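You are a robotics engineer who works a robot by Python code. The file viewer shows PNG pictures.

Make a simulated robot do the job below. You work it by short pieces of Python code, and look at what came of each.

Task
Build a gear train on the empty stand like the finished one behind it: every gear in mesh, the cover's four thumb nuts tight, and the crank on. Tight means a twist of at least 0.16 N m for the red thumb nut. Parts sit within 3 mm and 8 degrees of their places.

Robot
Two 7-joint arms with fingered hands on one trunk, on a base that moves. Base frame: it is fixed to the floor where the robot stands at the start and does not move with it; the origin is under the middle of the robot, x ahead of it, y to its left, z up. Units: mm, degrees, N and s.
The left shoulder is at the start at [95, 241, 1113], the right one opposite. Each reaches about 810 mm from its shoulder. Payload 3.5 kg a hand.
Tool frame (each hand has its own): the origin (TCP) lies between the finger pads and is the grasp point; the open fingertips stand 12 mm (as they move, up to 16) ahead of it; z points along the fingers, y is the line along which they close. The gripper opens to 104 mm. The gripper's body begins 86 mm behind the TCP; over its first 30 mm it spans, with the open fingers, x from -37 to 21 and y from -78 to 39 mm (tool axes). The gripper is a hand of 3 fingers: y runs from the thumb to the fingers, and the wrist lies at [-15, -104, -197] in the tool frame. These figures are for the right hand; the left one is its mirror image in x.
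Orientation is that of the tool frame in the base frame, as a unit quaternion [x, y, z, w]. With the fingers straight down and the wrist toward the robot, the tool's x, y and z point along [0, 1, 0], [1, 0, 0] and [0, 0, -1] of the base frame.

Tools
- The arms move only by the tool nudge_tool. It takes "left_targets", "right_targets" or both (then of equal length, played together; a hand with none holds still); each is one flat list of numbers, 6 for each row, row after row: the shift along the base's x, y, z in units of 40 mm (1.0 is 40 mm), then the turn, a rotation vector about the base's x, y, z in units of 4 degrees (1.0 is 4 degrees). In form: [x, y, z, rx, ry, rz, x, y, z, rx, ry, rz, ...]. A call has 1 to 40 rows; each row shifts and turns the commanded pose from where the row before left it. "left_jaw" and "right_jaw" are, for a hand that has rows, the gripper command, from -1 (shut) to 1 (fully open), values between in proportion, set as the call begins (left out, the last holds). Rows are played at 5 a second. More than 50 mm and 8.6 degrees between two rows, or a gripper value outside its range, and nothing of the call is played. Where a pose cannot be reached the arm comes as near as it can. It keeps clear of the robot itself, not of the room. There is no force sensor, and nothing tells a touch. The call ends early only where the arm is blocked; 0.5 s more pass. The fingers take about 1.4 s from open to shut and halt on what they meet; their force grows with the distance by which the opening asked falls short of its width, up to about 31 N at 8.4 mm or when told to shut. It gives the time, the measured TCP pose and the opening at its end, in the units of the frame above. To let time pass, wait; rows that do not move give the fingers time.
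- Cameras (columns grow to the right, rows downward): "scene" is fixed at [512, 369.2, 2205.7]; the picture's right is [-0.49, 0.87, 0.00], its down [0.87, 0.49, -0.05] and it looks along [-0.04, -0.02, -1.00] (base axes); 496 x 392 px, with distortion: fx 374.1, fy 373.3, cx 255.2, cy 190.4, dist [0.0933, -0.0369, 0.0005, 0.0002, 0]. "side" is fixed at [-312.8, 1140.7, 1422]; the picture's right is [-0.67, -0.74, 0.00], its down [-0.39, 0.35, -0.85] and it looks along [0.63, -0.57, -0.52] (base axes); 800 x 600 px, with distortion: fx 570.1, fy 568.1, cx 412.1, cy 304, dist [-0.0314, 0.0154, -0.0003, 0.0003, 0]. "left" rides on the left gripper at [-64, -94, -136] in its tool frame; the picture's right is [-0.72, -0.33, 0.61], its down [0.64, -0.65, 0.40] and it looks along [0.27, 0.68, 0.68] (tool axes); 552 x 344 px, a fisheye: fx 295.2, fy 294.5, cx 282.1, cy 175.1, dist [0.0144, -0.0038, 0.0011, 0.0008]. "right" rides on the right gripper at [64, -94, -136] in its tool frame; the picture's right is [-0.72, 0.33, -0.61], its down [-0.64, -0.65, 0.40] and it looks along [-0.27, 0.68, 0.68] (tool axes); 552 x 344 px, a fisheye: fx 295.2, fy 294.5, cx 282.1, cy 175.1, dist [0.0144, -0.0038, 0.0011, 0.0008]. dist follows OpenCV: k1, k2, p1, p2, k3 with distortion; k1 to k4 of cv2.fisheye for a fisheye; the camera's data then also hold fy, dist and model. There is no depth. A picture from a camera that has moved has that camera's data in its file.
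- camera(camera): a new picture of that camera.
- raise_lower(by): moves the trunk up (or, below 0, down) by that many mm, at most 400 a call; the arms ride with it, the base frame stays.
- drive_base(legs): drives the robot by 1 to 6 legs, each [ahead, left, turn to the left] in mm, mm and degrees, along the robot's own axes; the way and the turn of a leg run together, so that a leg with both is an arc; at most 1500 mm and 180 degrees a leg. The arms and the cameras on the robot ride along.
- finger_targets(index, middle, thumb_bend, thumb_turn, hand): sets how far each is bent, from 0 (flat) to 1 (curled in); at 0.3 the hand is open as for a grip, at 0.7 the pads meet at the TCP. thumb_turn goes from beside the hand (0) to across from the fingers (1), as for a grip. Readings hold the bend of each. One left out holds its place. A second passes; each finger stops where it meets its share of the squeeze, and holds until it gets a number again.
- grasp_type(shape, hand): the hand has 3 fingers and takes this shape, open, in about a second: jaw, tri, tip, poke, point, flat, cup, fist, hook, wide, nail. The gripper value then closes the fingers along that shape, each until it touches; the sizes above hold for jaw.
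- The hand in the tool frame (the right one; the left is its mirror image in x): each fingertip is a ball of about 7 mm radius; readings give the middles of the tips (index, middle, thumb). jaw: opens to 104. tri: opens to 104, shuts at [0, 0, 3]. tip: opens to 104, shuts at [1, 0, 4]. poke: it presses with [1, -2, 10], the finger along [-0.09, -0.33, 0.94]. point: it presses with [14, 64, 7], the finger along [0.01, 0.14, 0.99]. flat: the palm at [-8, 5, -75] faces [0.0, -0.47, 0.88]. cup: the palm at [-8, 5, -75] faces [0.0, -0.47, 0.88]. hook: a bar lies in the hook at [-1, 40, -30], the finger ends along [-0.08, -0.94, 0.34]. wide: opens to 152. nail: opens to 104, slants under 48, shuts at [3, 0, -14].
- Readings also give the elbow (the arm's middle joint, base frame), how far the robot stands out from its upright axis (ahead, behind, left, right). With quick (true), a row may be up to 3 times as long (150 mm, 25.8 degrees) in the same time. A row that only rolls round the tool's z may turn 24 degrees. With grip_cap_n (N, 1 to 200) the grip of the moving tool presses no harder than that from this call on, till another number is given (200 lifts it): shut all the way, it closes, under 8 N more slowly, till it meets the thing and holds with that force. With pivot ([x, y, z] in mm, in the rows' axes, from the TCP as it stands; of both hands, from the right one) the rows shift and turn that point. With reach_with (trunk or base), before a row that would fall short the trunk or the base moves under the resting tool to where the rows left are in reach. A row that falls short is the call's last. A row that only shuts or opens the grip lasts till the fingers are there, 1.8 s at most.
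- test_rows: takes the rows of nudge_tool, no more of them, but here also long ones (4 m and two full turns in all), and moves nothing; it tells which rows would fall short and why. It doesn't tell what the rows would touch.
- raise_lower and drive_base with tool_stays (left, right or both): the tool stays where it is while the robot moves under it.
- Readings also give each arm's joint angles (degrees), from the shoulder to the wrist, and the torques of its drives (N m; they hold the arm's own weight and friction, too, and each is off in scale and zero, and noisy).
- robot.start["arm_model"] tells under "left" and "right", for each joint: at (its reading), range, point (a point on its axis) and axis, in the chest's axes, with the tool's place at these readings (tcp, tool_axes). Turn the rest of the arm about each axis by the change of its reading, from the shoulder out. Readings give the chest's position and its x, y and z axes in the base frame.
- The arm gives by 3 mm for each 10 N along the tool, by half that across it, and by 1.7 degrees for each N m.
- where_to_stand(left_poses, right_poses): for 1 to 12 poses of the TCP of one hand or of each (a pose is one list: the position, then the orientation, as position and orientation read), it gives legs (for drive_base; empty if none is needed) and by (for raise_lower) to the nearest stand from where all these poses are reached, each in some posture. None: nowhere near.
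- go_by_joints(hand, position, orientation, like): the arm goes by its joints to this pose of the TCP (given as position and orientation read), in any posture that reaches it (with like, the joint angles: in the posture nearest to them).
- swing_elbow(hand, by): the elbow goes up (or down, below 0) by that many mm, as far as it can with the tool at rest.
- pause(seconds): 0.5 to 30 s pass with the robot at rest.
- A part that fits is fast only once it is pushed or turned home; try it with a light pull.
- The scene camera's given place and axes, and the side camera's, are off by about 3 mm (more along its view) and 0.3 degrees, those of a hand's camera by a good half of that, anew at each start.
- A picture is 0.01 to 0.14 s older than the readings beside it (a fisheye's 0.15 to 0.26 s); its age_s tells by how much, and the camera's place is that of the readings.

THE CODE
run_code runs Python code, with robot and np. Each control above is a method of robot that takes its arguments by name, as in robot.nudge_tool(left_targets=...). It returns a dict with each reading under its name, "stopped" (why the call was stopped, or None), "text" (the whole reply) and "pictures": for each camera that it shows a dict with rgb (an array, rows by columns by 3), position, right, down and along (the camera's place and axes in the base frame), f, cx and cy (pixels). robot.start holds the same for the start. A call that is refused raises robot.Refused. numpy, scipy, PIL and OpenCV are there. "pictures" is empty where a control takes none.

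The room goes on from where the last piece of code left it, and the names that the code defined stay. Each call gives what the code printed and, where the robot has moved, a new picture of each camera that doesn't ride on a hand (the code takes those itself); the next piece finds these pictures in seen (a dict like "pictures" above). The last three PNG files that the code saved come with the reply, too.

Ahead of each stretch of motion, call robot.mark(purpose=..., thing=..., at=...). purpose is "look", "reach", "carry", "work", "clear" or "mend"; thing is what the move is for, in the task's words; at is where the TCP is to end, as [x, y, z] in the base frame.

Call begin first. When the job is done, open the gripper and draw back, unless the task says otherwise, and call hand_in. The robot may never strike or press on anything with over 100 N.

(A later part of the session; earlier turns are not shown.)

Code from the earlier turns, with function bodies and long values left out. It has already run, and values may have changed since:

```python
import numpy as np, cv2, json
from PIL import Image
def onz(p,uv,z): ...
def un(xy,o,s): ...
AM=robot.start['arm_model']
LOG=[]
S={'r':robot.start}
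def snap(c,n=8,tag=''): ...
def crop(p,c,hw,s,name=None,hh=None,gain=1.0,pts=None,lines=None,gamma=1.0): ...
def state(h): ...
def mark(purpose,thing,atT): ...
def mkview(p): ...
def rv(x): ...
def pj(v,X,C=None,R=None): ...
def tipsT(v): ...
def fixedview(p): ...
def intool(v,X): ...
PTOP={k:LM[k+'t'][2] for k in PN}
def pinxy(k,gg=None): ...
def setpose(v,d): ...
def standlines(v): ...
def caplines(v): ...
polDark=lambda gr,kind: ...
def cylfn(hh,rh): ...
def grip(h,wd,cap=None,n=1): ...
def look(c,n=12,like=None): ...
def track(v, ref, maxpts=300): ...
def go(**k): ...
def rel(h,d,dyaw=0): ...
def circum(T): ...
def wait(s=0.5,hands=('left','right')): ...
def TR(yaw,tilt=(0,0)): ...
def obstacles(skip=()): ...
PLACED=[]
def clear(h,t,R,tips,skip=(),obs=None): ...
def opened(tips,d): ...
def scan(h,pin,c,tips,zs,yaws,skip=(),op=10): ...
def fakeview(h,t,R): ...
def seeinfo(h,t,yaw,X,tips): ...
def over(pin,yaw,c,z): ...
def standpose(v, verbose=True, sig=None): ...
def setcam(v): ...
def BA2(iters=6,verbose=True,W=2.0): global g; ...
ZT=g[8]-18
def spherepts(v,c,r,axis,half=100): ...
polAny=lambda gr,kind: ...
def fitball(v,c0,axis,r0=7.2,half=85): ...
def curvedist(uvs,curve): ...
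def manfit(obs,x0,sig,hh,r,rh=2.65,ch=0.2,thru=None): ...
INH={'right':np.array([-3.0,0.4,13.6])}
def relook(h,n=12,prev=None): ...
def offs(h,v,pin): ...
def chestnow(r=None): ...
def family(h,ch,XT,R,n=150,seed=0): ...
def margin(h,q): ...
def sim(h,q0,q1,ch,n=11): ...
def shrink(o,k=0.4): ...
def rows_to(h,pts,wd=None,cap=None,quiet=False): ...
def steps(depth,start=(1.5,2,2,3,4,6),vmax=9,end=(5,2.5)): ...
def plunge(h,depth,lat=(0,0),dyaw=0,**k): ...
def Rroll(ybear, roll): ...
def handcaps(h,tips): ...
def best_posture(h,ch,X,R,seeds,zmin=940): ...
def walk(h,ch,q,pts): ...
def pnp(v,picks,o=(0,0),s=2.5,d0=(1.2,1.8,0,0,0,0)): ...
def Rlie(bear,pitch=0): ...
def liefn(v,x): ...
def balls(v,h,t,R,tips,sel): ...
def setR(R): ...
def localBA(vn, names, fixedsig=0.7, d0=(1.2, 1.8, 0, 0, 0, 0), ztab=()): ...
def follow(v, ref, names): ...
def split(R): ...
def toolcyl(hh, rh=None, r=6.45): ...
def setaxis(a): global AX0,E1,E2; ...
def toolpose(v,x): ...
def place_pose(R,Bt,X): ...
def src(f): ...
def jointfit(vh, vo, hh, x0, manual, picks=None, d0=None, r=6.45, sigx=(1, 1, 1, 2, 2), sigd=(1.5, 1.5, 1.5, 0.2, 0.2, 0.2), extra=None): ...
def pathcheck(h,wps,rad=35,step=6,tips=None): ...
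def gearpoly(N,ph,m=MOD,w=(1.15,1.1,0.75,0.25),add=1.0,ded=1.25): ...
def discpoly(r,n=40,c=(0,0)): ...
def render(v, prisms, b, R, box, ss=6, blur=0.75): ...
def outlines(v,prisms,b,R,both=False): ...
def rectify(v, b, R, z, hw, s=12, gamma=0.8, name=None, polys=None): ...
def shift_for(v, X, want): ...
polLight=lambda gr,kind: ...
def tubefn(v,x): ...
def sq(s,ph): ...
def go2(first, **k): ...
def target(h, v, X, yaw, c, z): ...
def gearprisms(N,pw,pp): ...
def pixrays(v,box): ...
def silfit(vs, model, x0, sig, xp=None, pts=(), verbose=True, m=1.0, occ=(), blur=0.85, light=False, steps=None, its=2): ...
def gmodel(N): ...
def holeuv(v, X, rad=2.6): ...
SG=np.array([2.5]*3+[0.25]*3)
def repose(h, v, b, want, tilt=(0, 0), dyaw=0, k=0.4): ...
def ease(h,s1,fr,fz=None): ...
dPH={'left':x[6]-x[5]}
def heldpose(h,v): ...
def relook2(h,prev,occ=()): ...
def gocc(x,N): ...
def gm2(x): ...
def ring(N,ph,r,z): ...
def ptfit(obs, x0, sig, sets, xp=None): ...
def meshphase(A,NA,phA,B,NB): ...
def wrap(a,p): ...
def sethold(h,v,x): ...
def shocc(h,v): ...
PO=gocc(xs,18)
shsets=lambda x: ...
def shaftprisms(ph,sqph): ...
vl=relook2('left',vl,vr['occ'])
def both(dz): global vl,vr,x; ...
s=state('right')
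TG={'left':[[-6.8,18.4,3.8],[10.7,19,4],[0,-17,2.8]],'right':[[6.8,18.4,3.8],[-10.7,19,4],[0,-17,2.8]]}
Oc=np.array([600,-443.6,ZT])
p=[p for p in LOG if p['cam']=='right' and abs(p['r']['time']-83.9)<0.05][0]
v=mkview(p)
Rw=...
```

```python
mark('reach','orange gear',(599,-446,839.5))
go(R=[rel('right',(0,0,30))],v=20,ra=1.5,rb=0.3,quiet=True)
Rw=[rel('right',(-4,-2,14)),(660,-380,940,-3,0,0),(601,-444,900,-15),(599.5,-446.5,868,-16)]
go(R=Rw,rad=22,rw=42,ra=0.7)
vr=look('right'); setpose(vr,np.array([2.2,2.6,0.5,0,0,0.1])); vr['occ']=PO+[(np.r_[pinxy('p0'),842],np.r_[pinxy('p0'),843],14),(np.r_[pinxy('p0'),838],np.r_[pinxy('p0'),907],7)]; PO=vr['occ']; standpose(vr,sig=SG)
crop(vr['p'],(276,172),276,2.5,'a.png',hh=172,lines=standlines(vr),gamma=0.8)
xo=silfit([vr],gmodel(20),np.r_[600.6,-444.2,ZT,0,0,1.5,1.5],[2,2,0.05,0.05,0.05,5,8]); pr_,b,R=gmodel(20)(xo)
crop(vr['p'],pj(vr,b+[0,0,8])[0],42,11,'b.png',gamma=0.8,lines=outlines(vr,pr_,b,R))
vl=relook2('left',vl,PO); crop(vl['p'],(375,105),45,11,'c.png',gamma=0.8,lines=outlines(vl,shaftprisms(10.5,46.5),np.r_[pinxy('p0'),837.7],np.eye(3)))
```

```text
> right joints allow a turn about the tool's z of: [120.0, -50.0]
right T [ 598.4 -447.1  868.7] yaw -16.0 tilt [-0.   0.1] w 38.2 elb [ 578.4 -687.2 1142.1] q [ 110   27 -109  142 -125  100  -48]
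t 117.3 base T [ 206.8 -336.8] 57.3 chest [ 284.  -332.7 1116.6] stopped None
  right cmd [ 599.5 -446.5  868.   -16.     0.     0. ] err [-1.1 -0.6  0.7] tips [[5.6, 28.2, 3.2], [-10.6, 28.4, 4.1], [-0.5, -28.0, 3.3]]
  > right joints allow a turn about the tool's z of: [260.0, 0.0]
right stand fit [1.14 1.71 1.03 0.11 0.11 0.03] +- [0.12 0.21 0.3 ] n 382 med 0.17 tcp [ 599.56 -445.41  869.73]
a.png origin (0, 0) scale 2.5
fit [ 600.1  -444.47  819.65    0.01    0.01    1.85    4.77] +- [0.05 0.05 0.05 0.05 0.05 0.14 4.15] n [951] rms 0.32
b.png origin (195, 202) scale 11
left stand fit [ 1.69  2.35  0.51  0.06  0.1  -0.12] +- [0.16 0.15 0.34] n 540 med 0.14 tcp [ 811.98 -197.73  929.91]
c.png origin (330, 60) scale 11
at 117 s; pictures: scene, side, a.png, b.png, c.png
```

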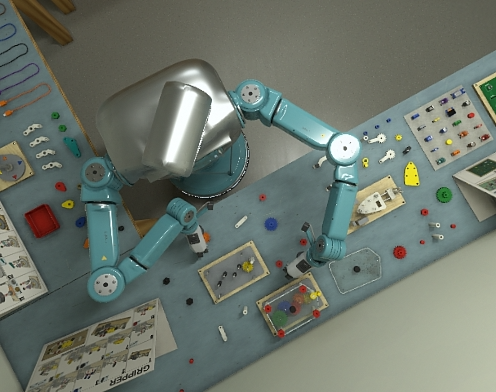

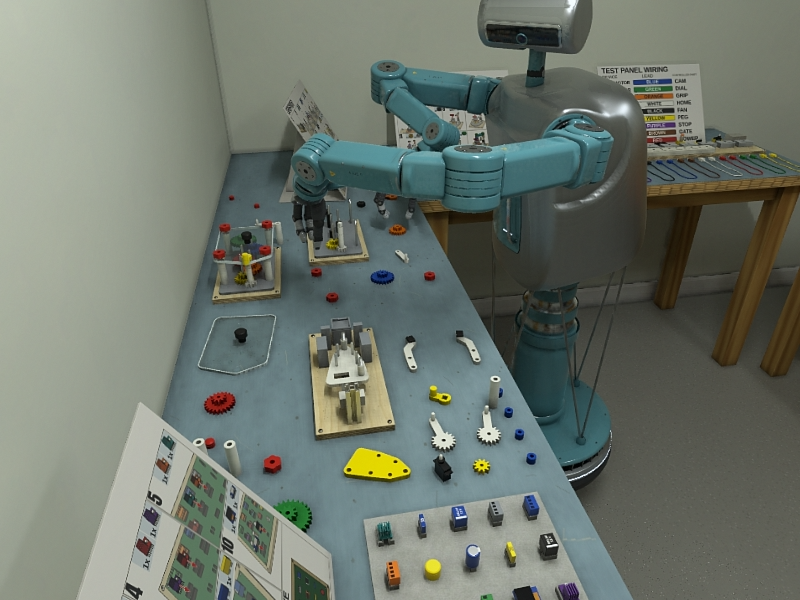

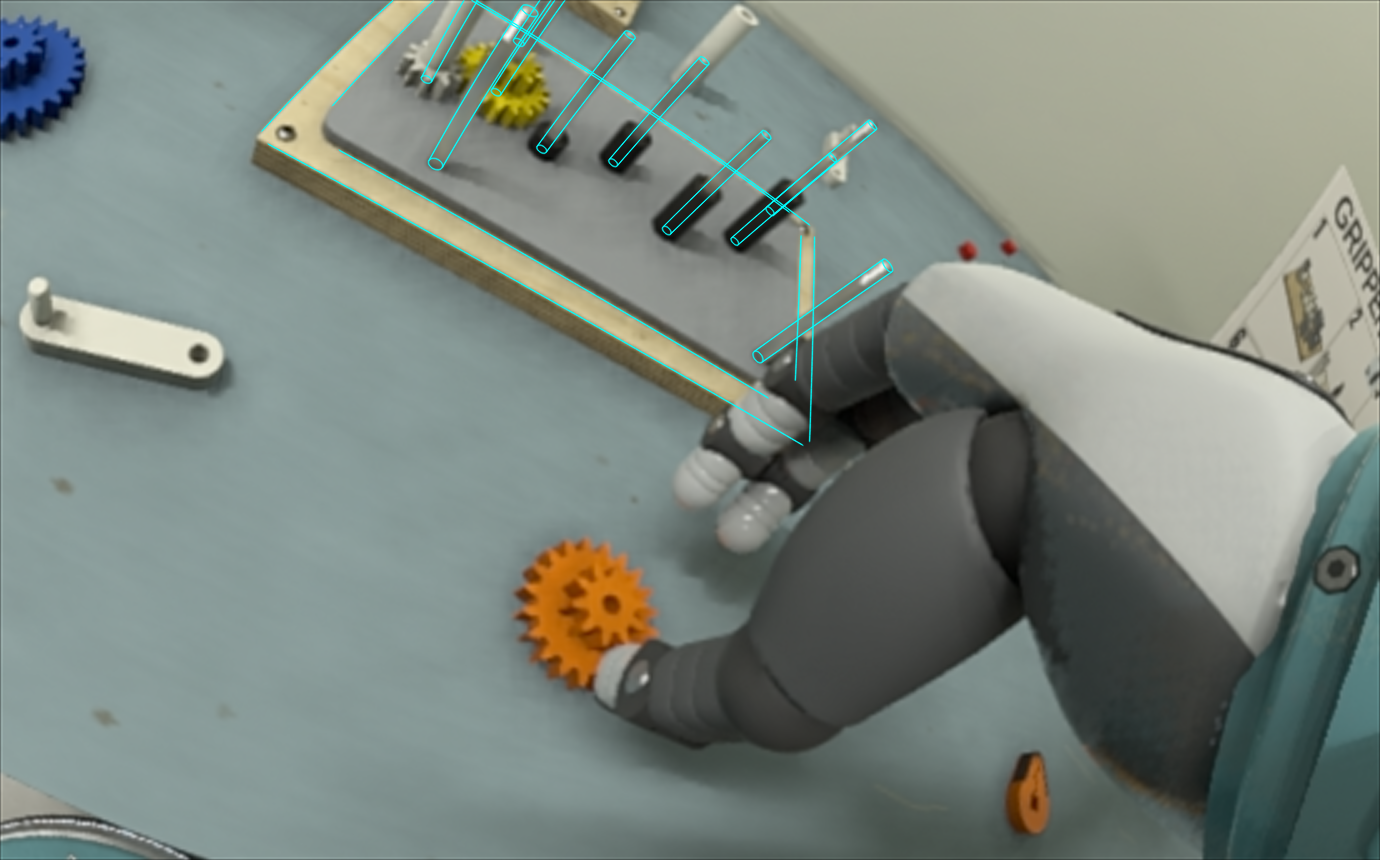

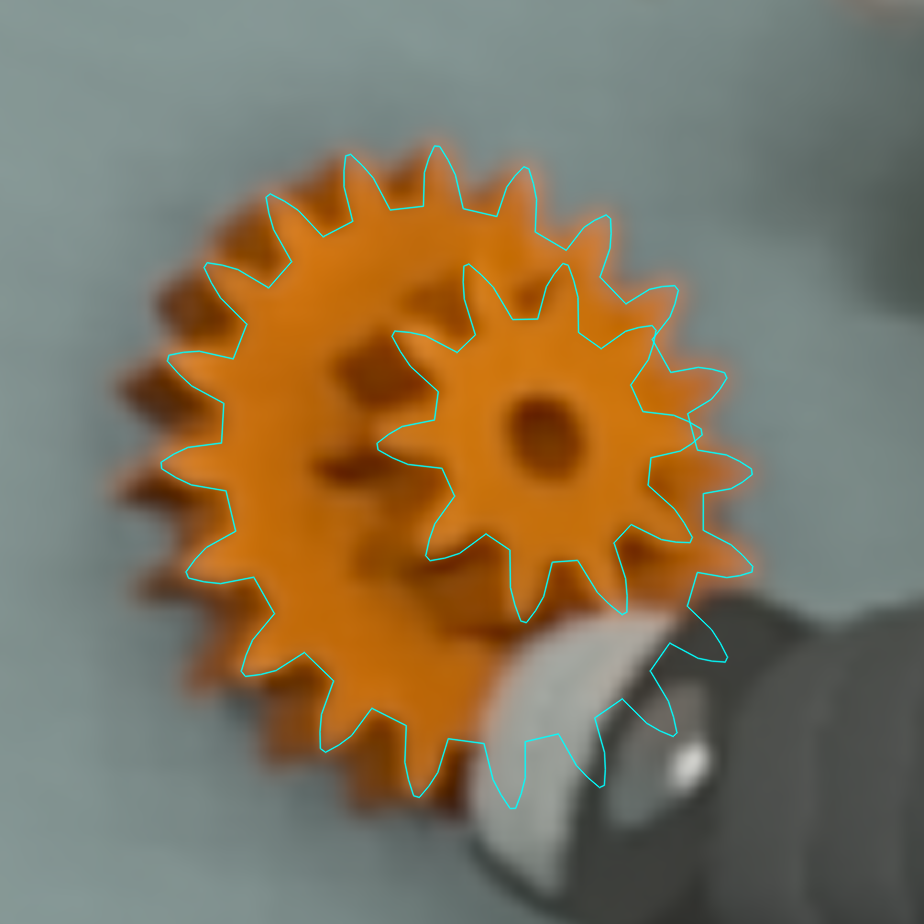

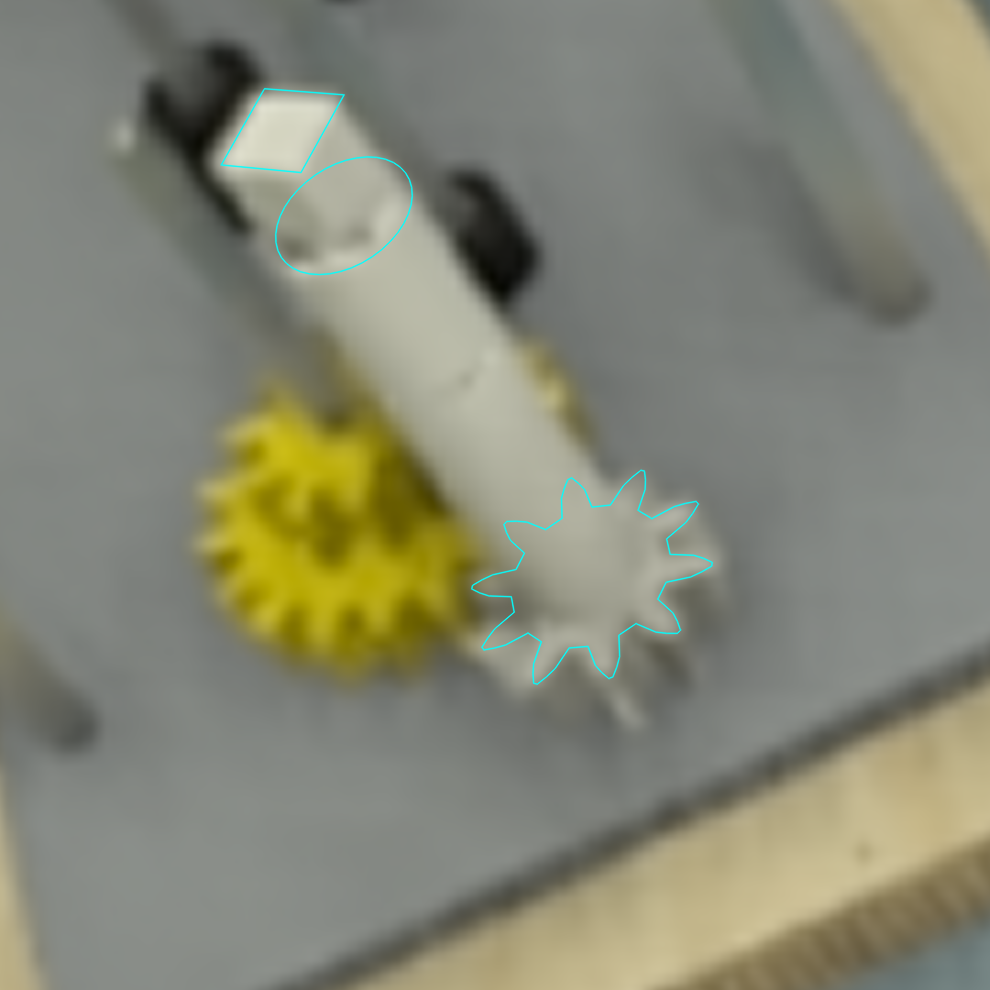

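```python
t=target('right',vr,xo[:2],-14,(-1.3,1.3),839.4); print(t)
go(R=[(t[0],t[1],t[2]+14,-14),t],v=9,w=4,ra=1.5,rb=3,rad=6)
vr=relook2('right',vr,PO); print(intool(vr,xo[:3]))
xo=silfit([vr],gmodel(20),np.r_[xo[:6],1.85],[2,2,0.05,0.05,0.05,5,1]); pr_,b,R=gmodel(20)(xo); print(intool(vr,xo[:3]))
crop(vr['p'],(255,232),55,9,'b.png',gamma=0.8,lines=outlines(vr,pr_,b,R))
```

```text
(np.float64(599.0981006868991), np.float64(-443.9864373315614), np.float64(837.6716384809627), -14, 0, 0)
right T [ 597.3 -444.6  837.9] yaw -14.2 tilt [-0.   0.1] w 38.2 elb [ 586.3 -681.9 1122. ] q [ 106   26 -113  141 -132   98  -48]
t 118.7 base T [ 206.9 -336.8] 57.3 chest [ 284.  -332.8 1116.6] stopped None
  right cmd [ 599.1 -444.   837.7  -14.     0.     0. ] err [-1.8 -0.6  0.2] tips [[5.6, 28.2, 3.2], [-10.6, 28.4, 4.1], [-0.5, -28.0, 3.3]]
  > right joints allow a turn about the tool's z of: [260.0, -10.0]
right stand fit [ 2.    2.15  2.16  0.05 -0.01  0.12] +- [0.26 0.27 0.54] n 240 med 0.21 tcp [ 599.31 -442.47  840.06]
[-1.7  1.3 20.4]
fit [ 600.05 -444.45  819.62    0.02    0.02    1.7     2.18] +- [0.06 0.06 0.05 0.05 0.05 0.15 0.84] n [831] rms 0.38
[-1.7  1.2 20.4]
b.png origin (200, 177) scale 9
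at 119 s; pictures: scene, side, b.png
```

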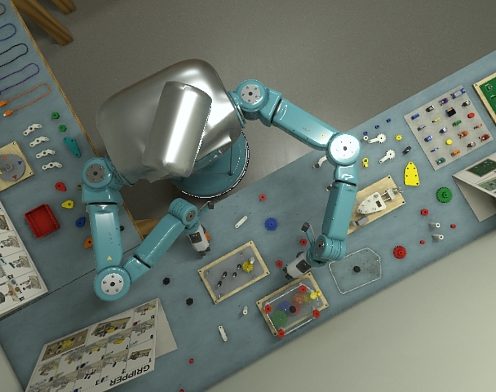

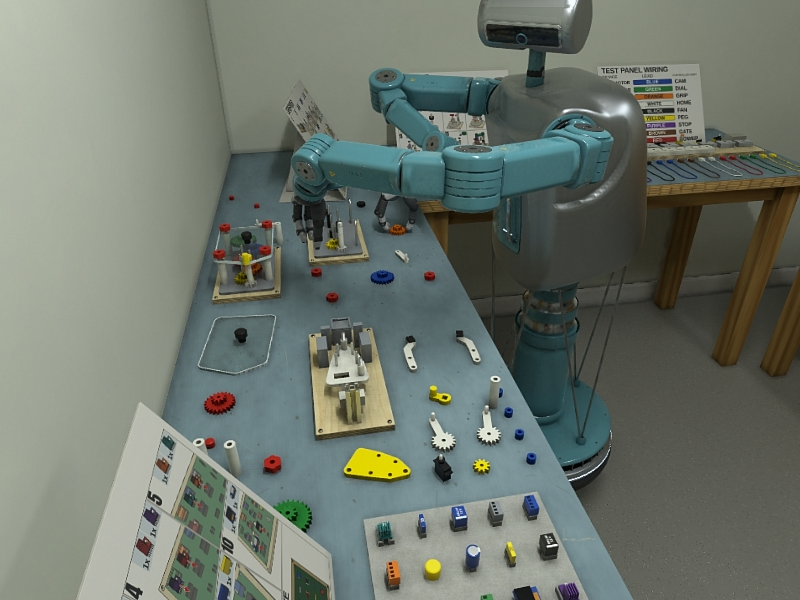

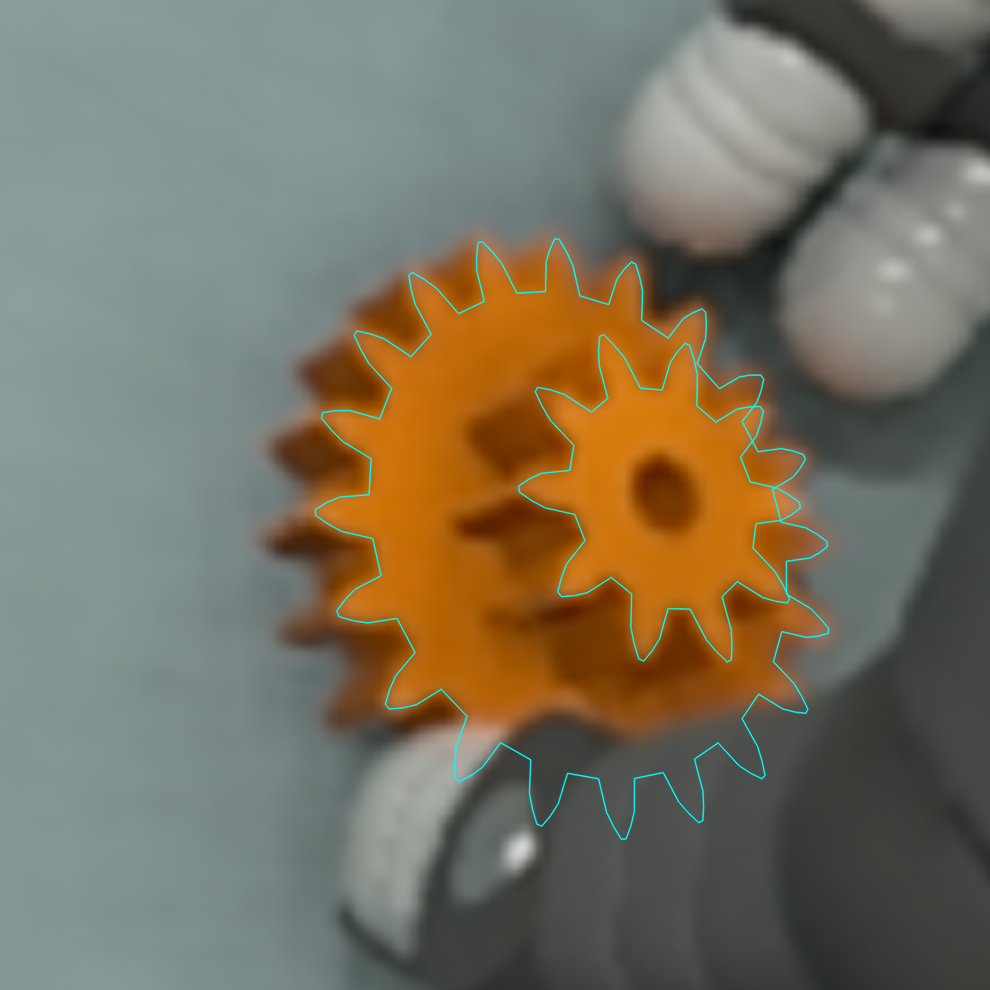

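```python
s=state('right'); rows_to('right',[s+[0,0,-0.6,0,0,0]]*2,wd=-10,cap=8)
print(S['r']['right_grip_width'])
mark('carry','orange gear',(*pinxy('p2'),867))
go(R=[rel('right',(0,0,20))],v=8,ra=1.5,rb=0.5)
vr=relook2('right',vr,PO)
def fitheld(h,v,N,x0,others=(),sig=(2,2,0.5,3,3,5,8),hole=True,name='b.png',occ=()):
    x=np.array(x0,float); pts=[]
    if hole: 
        hu=holeuv(v,x[:3]+rv([x[3],x[4],0])[:,2]*17); pts=[(v,(0,0,17),hu,0.25)]
    x=silfit([v,*others],gmodel(N),x,sig,pts=pts,occ=occ); pr_,b,R=gmodel(N)(x); print('in tool',intool(v,b),'top',intool(v,b+17*R[:,2]))
    crop(v['p'],pj(v,b+[0,0,8])[0],50,9,name,gamma=0.8,lines=outlines(v,pr_,b,R,True),pts=[p[2] for p in pts] or None); sethold(h,v,x); return x
x=fitheld('right',vr,20,np.r_[vr['t']+vr['Rt']@[-1.7,1.5,19.8],0,0,1.7,1.7])
```

```text
right T [ 598.1 -444.8  838.1] yaw -14.2 tilt [0.1 0. ] w 22.0 elb [ 585.4 -687.1 1119.8] q [ 106   26 -113  141 -132   98  -48]
t 119.9 base T [ 206.9 -336.8] 57.3 chest [ 283.7 -332.8 1116.7] stopped None
  right cmd [ 599.1 -444.   837.1  -14.     0.     0. ] err [-1.  -0.8  1. ] tips [[5.8, 18.0, 3.7], [-12.0, 19.9, 4.8], [0.1, -22.3, 4.0]]
22.0
right T [ 597.9 -444.6  856.5] yaw -14.2 tilt [-0.   0.1] w 20.9 elb [ 581.  -684.5 1133. ] q [ 109   27 -111  142 -128   99  -49]
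t 120.9 base T [ 206.9 -336.8] 57.3 chest [ 283.9 -332.8 1116.6] stopped None
  right cmd [ 599.1 -444.   857.1  -14.     0.     0. ] err [-1.2 -0.6 -0.6] tips [[7.0, 17.4, 4.7], [-12.0, 19.9, 4.8], [-0.3, -20.7, 3.9]]
  > right joints allow a turn about the tool's z of: [260.0, 0.0]
right stand fit [ 1.14  1.98 -1.65  0.03  0.19 -0.02] +- [0.19 0.25 0.39] n 276 med 0.19 tcp [ 599.03 -442.63  854.85]
fit [ 597.6  -444.64  834.27   -0.79    0.29    2.01    6.52] +- [0.16 0.14 0.26 0.48 0.51 0.23 2.34] n [636] rms 0.44
in tool [-2.3 -0.8 20.6] top [-2.1 -0.9  3.6]
b.png origin (214, 189) scale 9
at 121 s; pictures: scene, side, b.png
```

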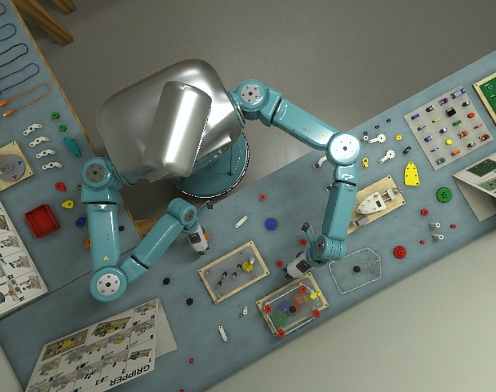

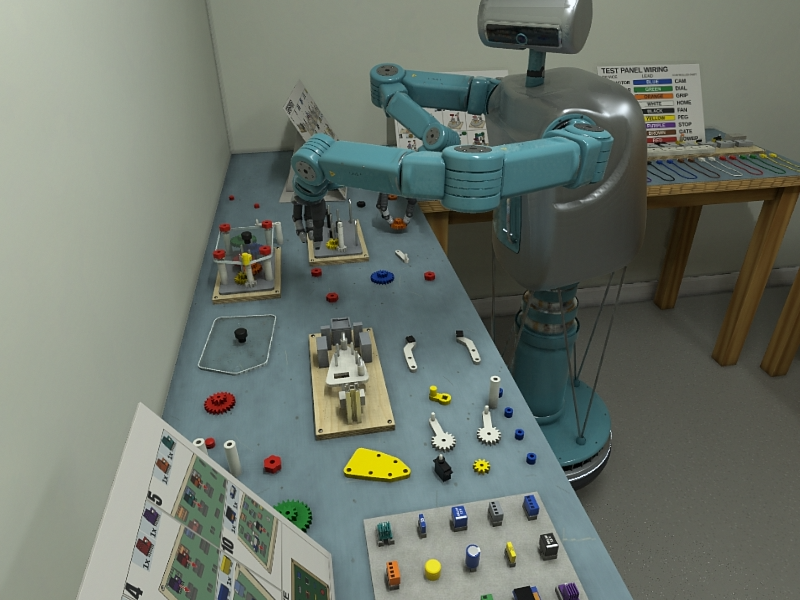

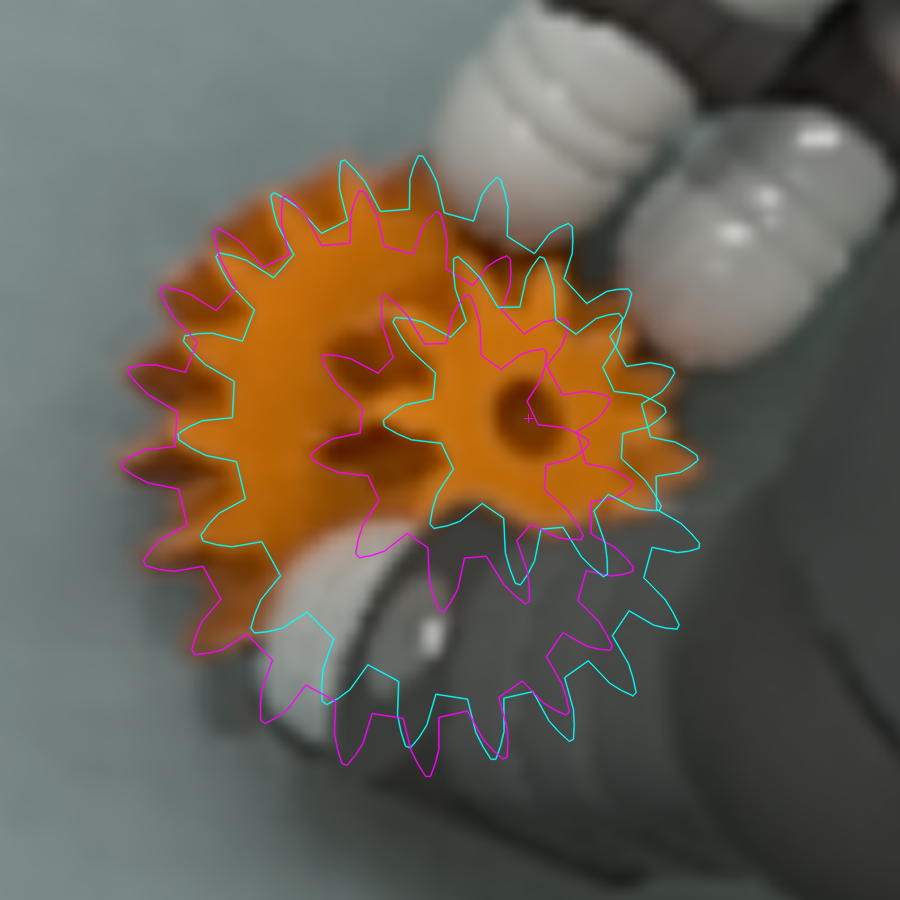

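```python
dPH['right']=0
want=meshphase('p1',10,15,'p2',20); y0=state('right')[3]; dy=wrap(want-x[5]-(1.5-y0),18)+(1.5-y0); print(want,dy,y0+dy)
scan('right','p2',INH['right'][:2],S['r']['right_fingertips'],[890,876,867],[y0+dy-18,y0+dy,y0+dy+18],op=7)
s1=repose('right',vr,x[:3],np.r_[pinxy('p2'),PTOP['p2']+7.5],tilt=(0,0),dyaw=dy,k=0); s1[:3]=np.r_[pinxy('p2')-(TR(s1[3])@np.r_[INH['right'][:2],0])[:2]-[0.8,2.2],895.7+7.5+20.3-0.7]; print(s1)
Rw=[(615,-435,925,-13),(s1[0]-25,s1[1]-10,942,s1[3]),(s1[0],s1[1],936),tuple(s1)]
go(R=Rw,rad=25,v=34,rb=3.5)
def hover(h,N,pin,others=True,sig=(2,2,1,3,3,5,0.1)):
    o='left' if h=='right' else 'right'; D0={'left':np.array([1.4,2.4,0.5,0,0,0]),'right':np.array([2.2,2.5,0.5,0,0,0.05])}
    v=look(h); setpose(v,D0[h]); x=heldpose(h,v); v['occ']=PO+gocc(x,N); standpose(v,sig=SG); x=heldpose(h,v)
    w=look(o); setpose(w,D0[o]); w['occ']=v['occ']; standpose(w,sig=SG)
    oc=[(np.r_[pinxy('p0'),838],np.r_[pinxy('p0'),907],6.5)]
    x=fitheld(h,v,N,x,others=[w] if others else [],sig=sig,occ=oc); pr_,b,R=gmodel(N)(x)
    crop(w['p'],pj(w,b)[0],40,12,'a.png',hh=34,gamma=0.8,lines=outlines(w,pr_,b,R,True))
    print('pin-part',pinxy(pin)-x[:2],'gap %.1f'%(x[2]-PTOP[pin])); return v,w,x
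vr,vl,x=hover('right',20,'p2')
```

```text
0.41048931488823825 16.39786837227299 2.3978683722729883
right p2 yaw -15.602131627727012 [(1.6, 'p3'), (1.6, 'p3'), (1.6, 'p3')]
right p2 yaw 2.3978683722729883 [(6.5, 'p1'), (6.5, 'p1'), (5.8, 'p1')]
right p2 yaw 20.39786837227299 [(-1.3, 'p1'), (-1.8, 'p1'), (-1.8, 'p1')]
[ 748.9 -376.6  922.8    2.4    0.     0. ]
right T [ 745.7 -376.5  922.2] yaw 2.5 tilt [-0.1  0.1] w 0.0 elb [ 586.3 -663.5 1168.1] q [ 114   23 -102  109 -119   77  -91]
t 122.9 base T [ 206.9 -336.8] 57.3 chest [ 283.8 -332.9 1116.9] stopped None
  right cmd [ 748.9 -376.6  922.8    2.4    0.     0. ] err [-3.3  0.1 -0.6] tips [[6.3, 3.7, 4.2], [-11.0, 3.3, 2.0], [-2.0, -4.6, 1.9]]
  > right joints allow a turn about the tool's z of: [130.0, -50.0]
right stand fit [ 3.    1.67  4.77 -0.01 -0.04  0.02] +- [0.24 0.12 0.25] n 303 med 0.14 tcp [ 748.67 -374.84  926.97]
left stand fit [ 1.88  2.58 -0.15  0.08  0.13 -0.08] +- [0.18 0.16 0.4 ] n 432 med 0.13 tcp [ 812.06 -197.69  929.25]
fit [ 749.21 -378.65  904.04   -8.22    3.75   18.82   18.77] +- [0.15 0.16 0.23 0.62 0.71 0.49 0.1 ] n [371, 365] rms 1.06
in tool [-3.8  0.4 22.9] top [-1.4  1.6  6.1]
b.png origin (215, 189) scale 9
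a.png origin (304, 8) scale 12
pin-part [-0.2  1.9] gap 8.4
at 123 s; pictures: scene, side, b.png, a.png
```

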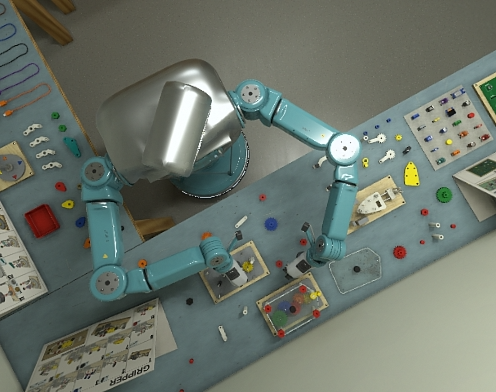

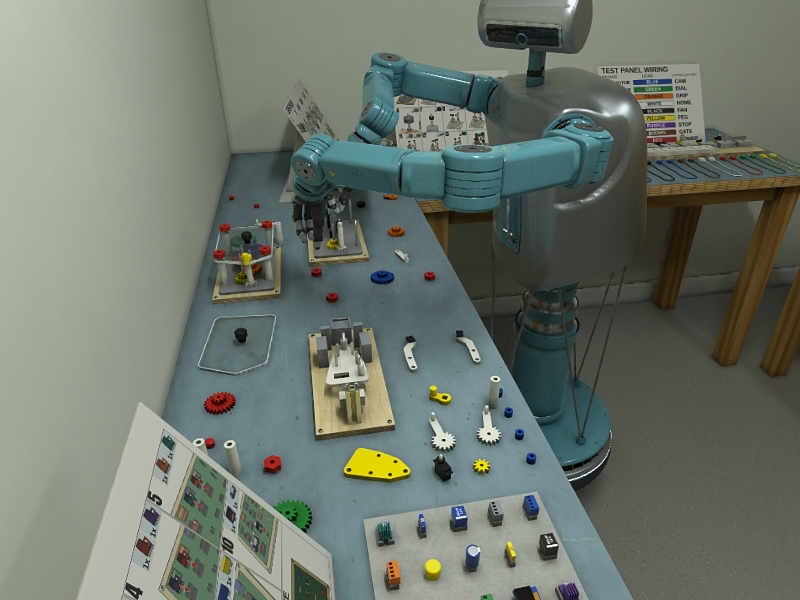

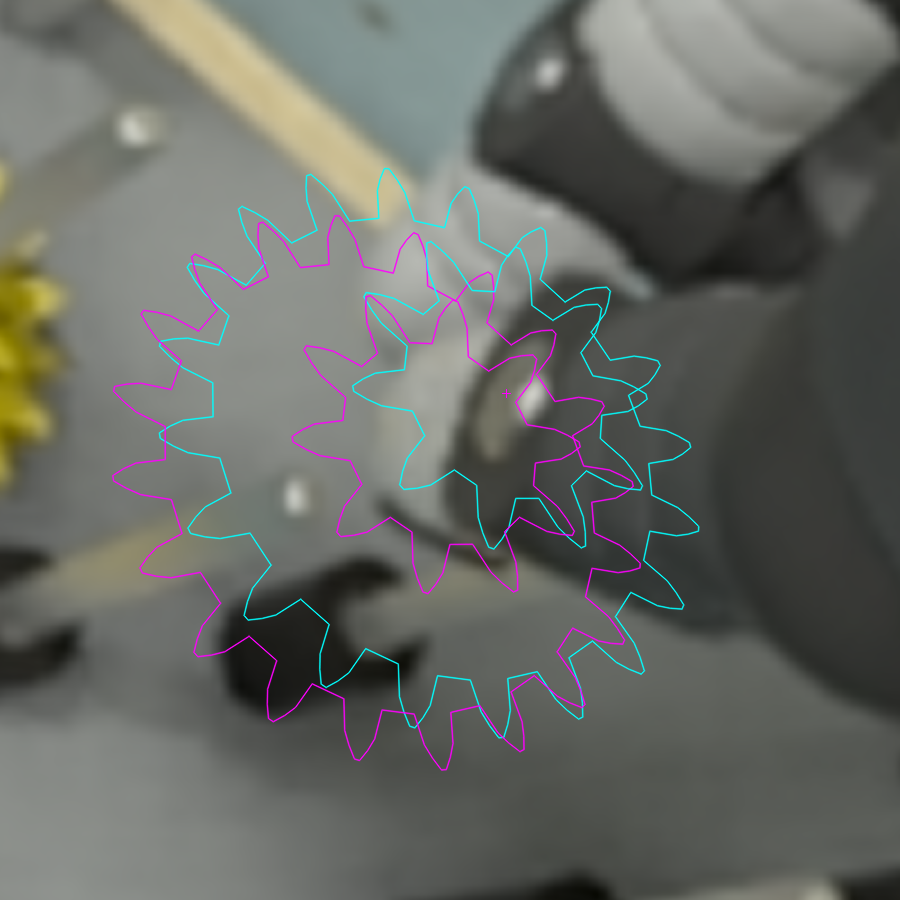

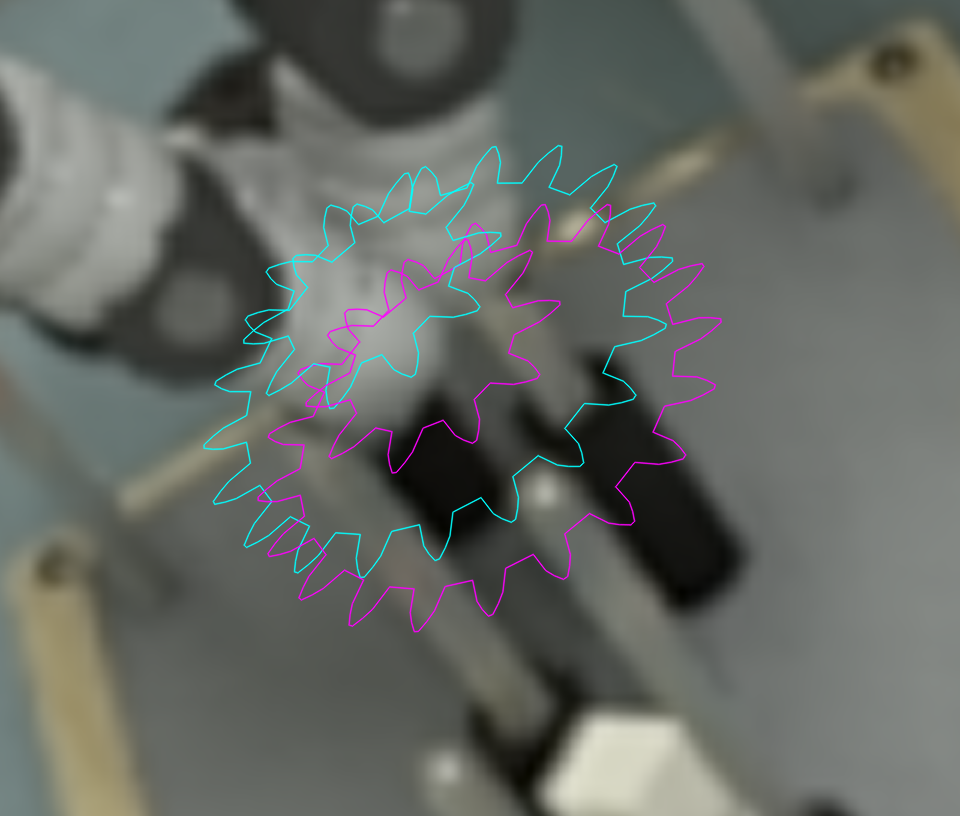

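```python
crop(vr['p'],(276,172),276,2.5,'a.png',hh=172,lines=standlines(vr),gamma=0.8)
crop(vl['p'],(380,80),110,5,'b.png',hh=80,lines=standlines(vl),gamma=0.8,pts=pj(vl,tipsT(vr)))
sd=fixedview(snap('side')); scn=fixedview(snap('scene'))
a=crop(sd['p'],pj(sd,Oc)[0],30,14,pts=pj(sd,Oc+[0,0,17])); b=crop(scn['p'],pj(scn,Oc)[0],30,14,pts=pj(scn,Oc+[0,0,17])); Image.fromarray(np.hstack([a,b])).save('c.png')
```

```text
a.png origin (0, 0) scale 2.5
b.png origin (270, 0) scale 5
at 123 s; pictures: a.png, b.png, c.png
```

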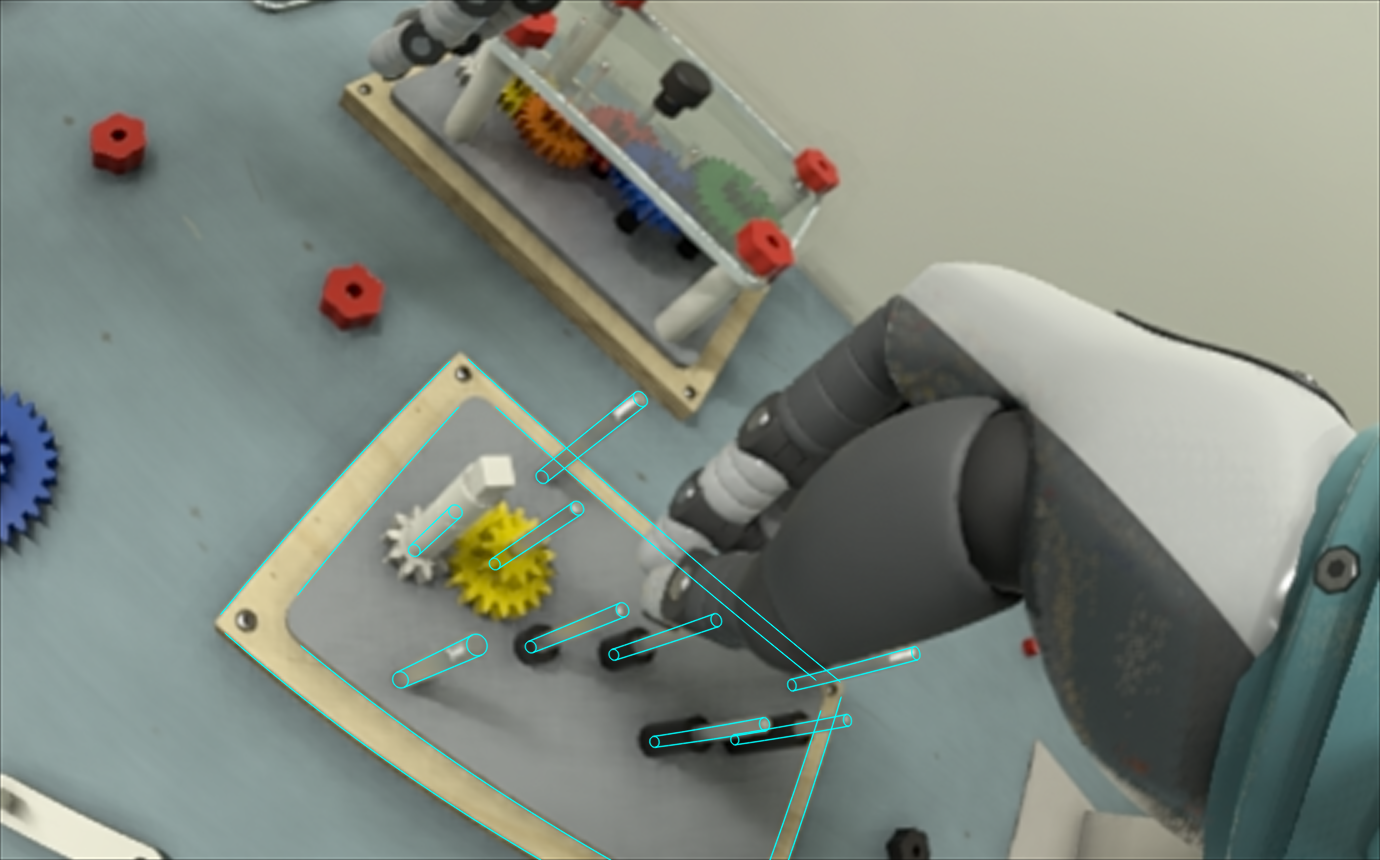

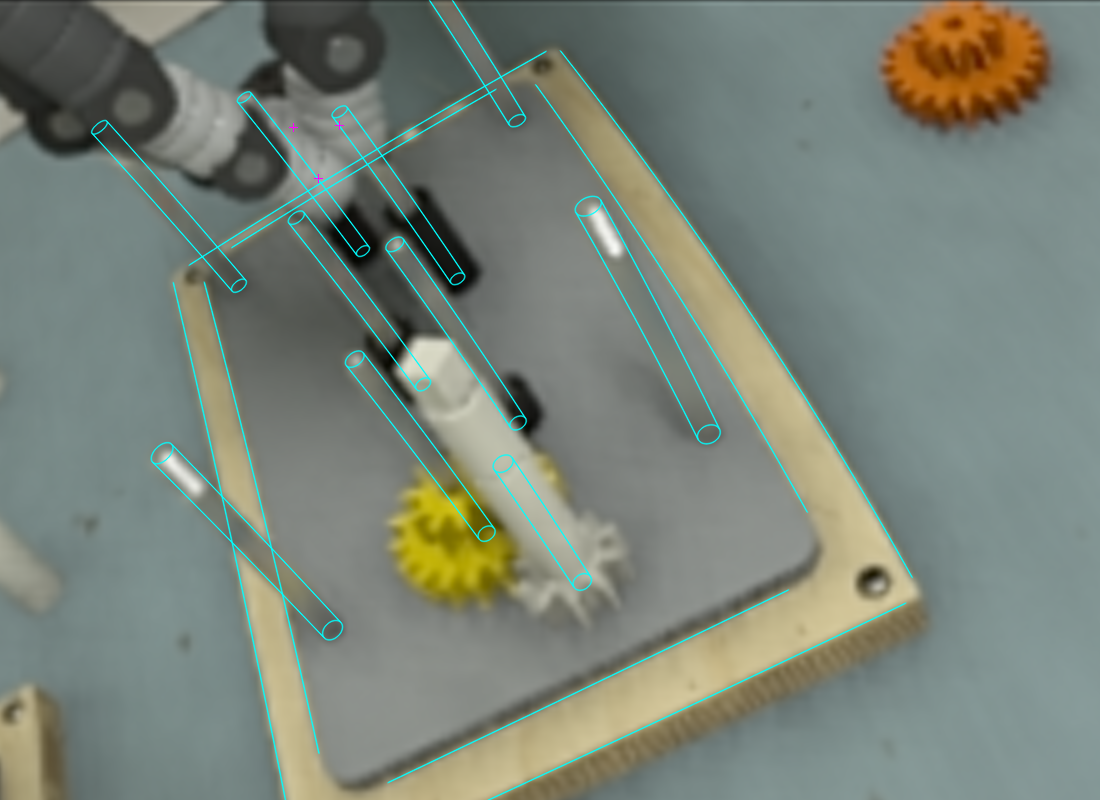

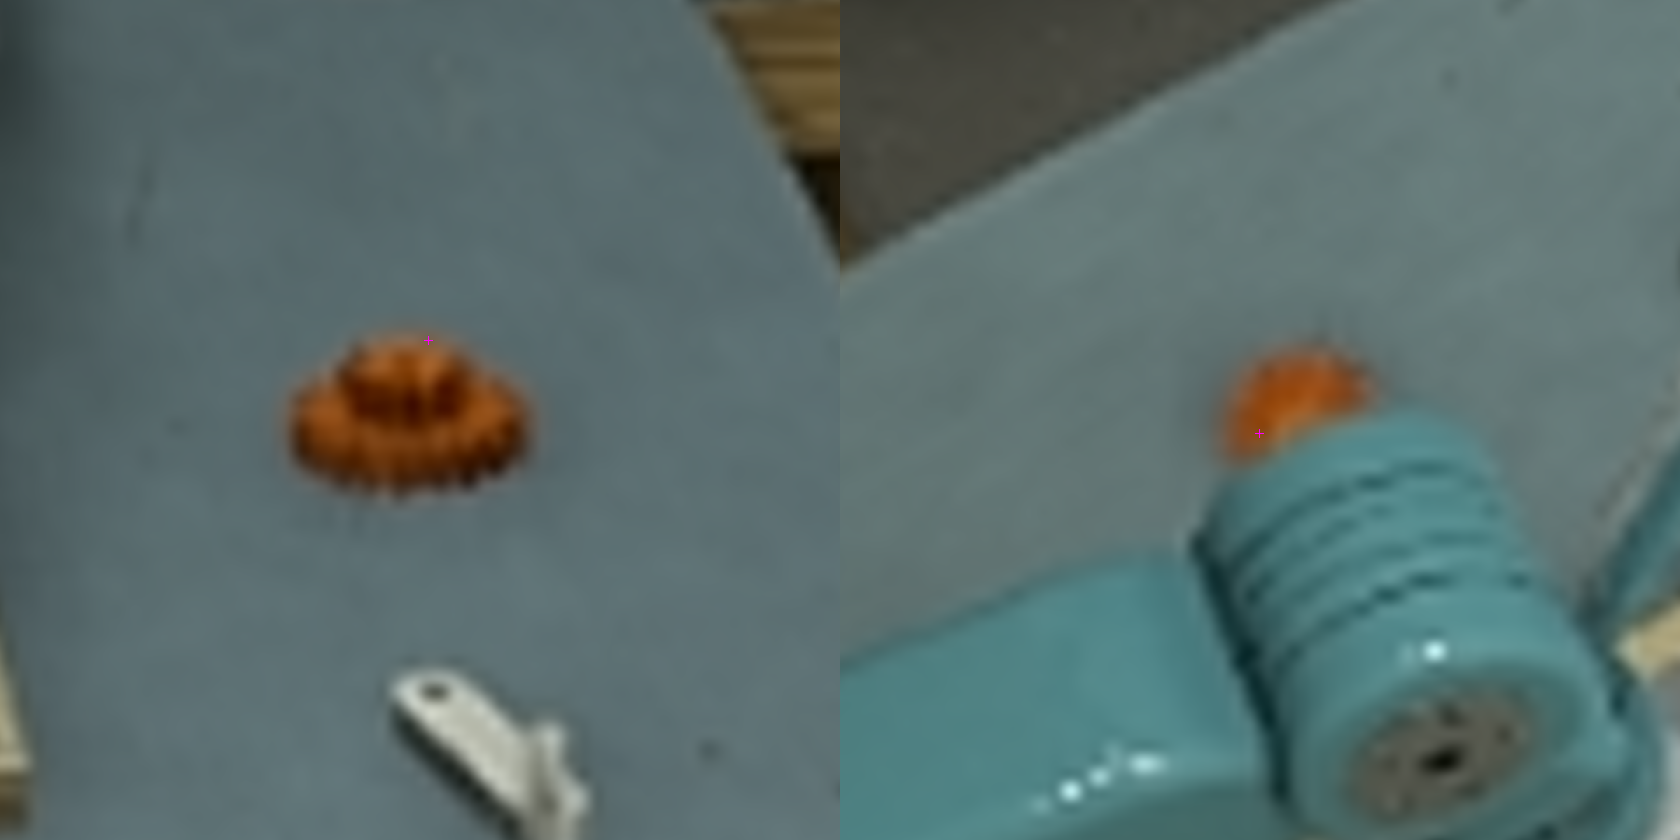

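```python
X=onz(vl,un((957,22),(270,0),5),ZT+17); print(X)
xo=silfit([vl],gmodel(20),np.r_[X[:2],ZT,0,0,0,0],[3,3,0.05,0.05,0.05,9,18],its=3); pr_,b,R=gmodel(20)(xo)
crop(vl['p'],(462,18),25,18,'b.png',hh=18,gamma=0.8,lines=outlines(vl,pr_,b,R,True))
xs=silfit([vr,vl],gmodel(18),np.r_[pinxy('p1'),837.7,0,0,-5,15],[0.5,0.5,0.1,0.3,0.3,8,12],occ=[(np.r_[pinxy('p0'),838],np.r_[pinxy('p0'),907],6.5),(np.r_[pinxy('p0'),842],np.r_[pinxy('p0'),843],12)]); pr_,b,R=gmodel(18)(xs)
crop(vr['p'],pj(vr,b+[-6,8,8])[0],42,12,'a.png',hh=36,gamma=0.8,lines=outlines(vr,pr_,b,R)+outlines(vr,shaftprisms(10.5,46.5),np.r_[pinxy('p0'),837.7],np.eye(3)))
```

```text
[ 603.9 -434.7  836.7]
fit [ 605.22 -434.81  819.66    0.      0.      7.35   10.57] +- [ 0.14  0.21  0.05  0.05  0.05  0.85 11.85] n [338] rms 0.24
b.png origin (437, 0) scale 18
fit [ 763.85 -350.12  837.62   -0.01    0.13   -4.9    12.75] +- [0.08 0.08 0.09 0.28 0.28 0.26 2.19] n [622, 336] rms 0.53
a.png origin (147, 186) scale 12
at 123 s; pictures: b.png, a.png
```

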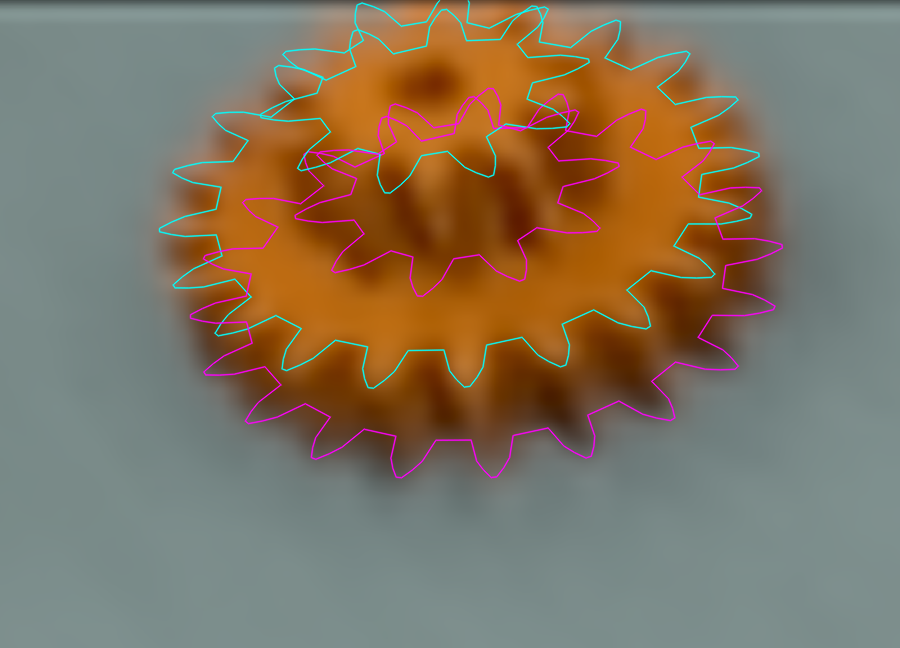

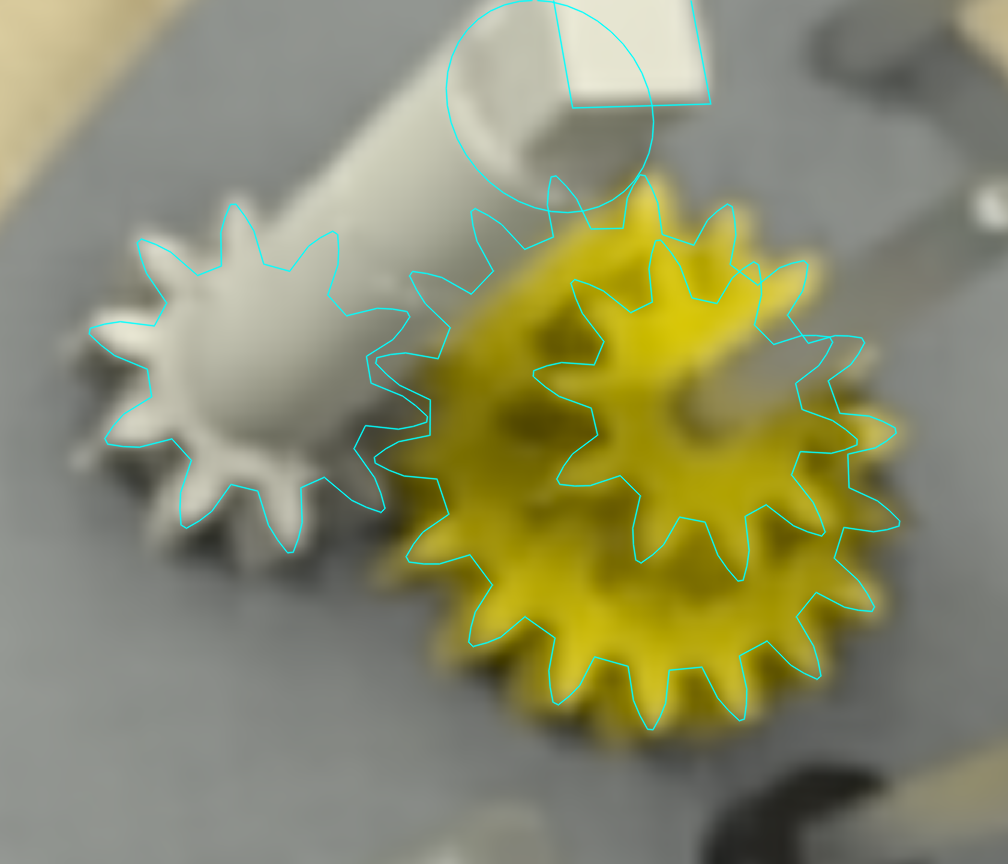

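```python
mark('mend','orange gear',(604,-436,838))
Rw=[(735,-383,938,0),(612,-432,915,-22),(604,-434.5,875,-24.5),(604,-434.5,862,-24.5)]
go(R=Rw,rad=25,rw=28,rb=3)
D0={'left':np.array([1.4,2.4,0.5,0,0,0]),'right':np.array([2.0,2.2,1.5,0,0,0.05])}
vr=look('right'); setpose(vr,D0['right']); vr['occ']=PO; standpose(vr,sig=SG)
xo=silfit([vr],gmodel(20),np.r_[xo[:6],xo[5]+18],[2,2,0.05,0.05,0.05,5,0.1]); pr_,b,R=gmodel(20)(xo); print(intool(vr,b))
crop(vr['p'],(255,232),55,9,'b.png',gamma=0.8,lines=outlines(vr,pr_,b,R))
```

```text
right T [ 602.3 -433.8  862.9] yaw -24.7 tilt [ 0.1 -0.1] w 27.4 elb [ 590.6 -648.5 1166.7] q [ 114   19 -114  137 -119   98  -36]
t 124.8 base T [ 206.8 -336.8] 57.3 chest [ 282.5 -332.9 1119.7] stopped None
  right cmd [ 604.  -434.5  862.   -24.5    0.     0. ] err [-1.7  0.7  0.9] tips [[6.5, 20.6, 3.8], [-11.5, 22.0, 3.9], [-0.2, -22.0, 2.6]]
  > right joints allow a turn about the tool's z of: [250.0, -30.0]
right stand fit [ 1.66  1.46 -1.11 -0.03  0.17  0.  ] +- [0.11 0.2  0.3 ] n 379 med 0.19 tcp [ 603.95 -432.32  861.79]
fit [ 605.07 -434.89  819.64    0.02    0.01    7.79   25.35] +- [0.05 0.06 0.05 0.05 0.05 0.14 0.1 ] n [924] rms 0.31
[-1.9  2.2 42.1]
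b.png origin (200, 177) scale 9
at 125 s; pictures: scene, side, b.png
```

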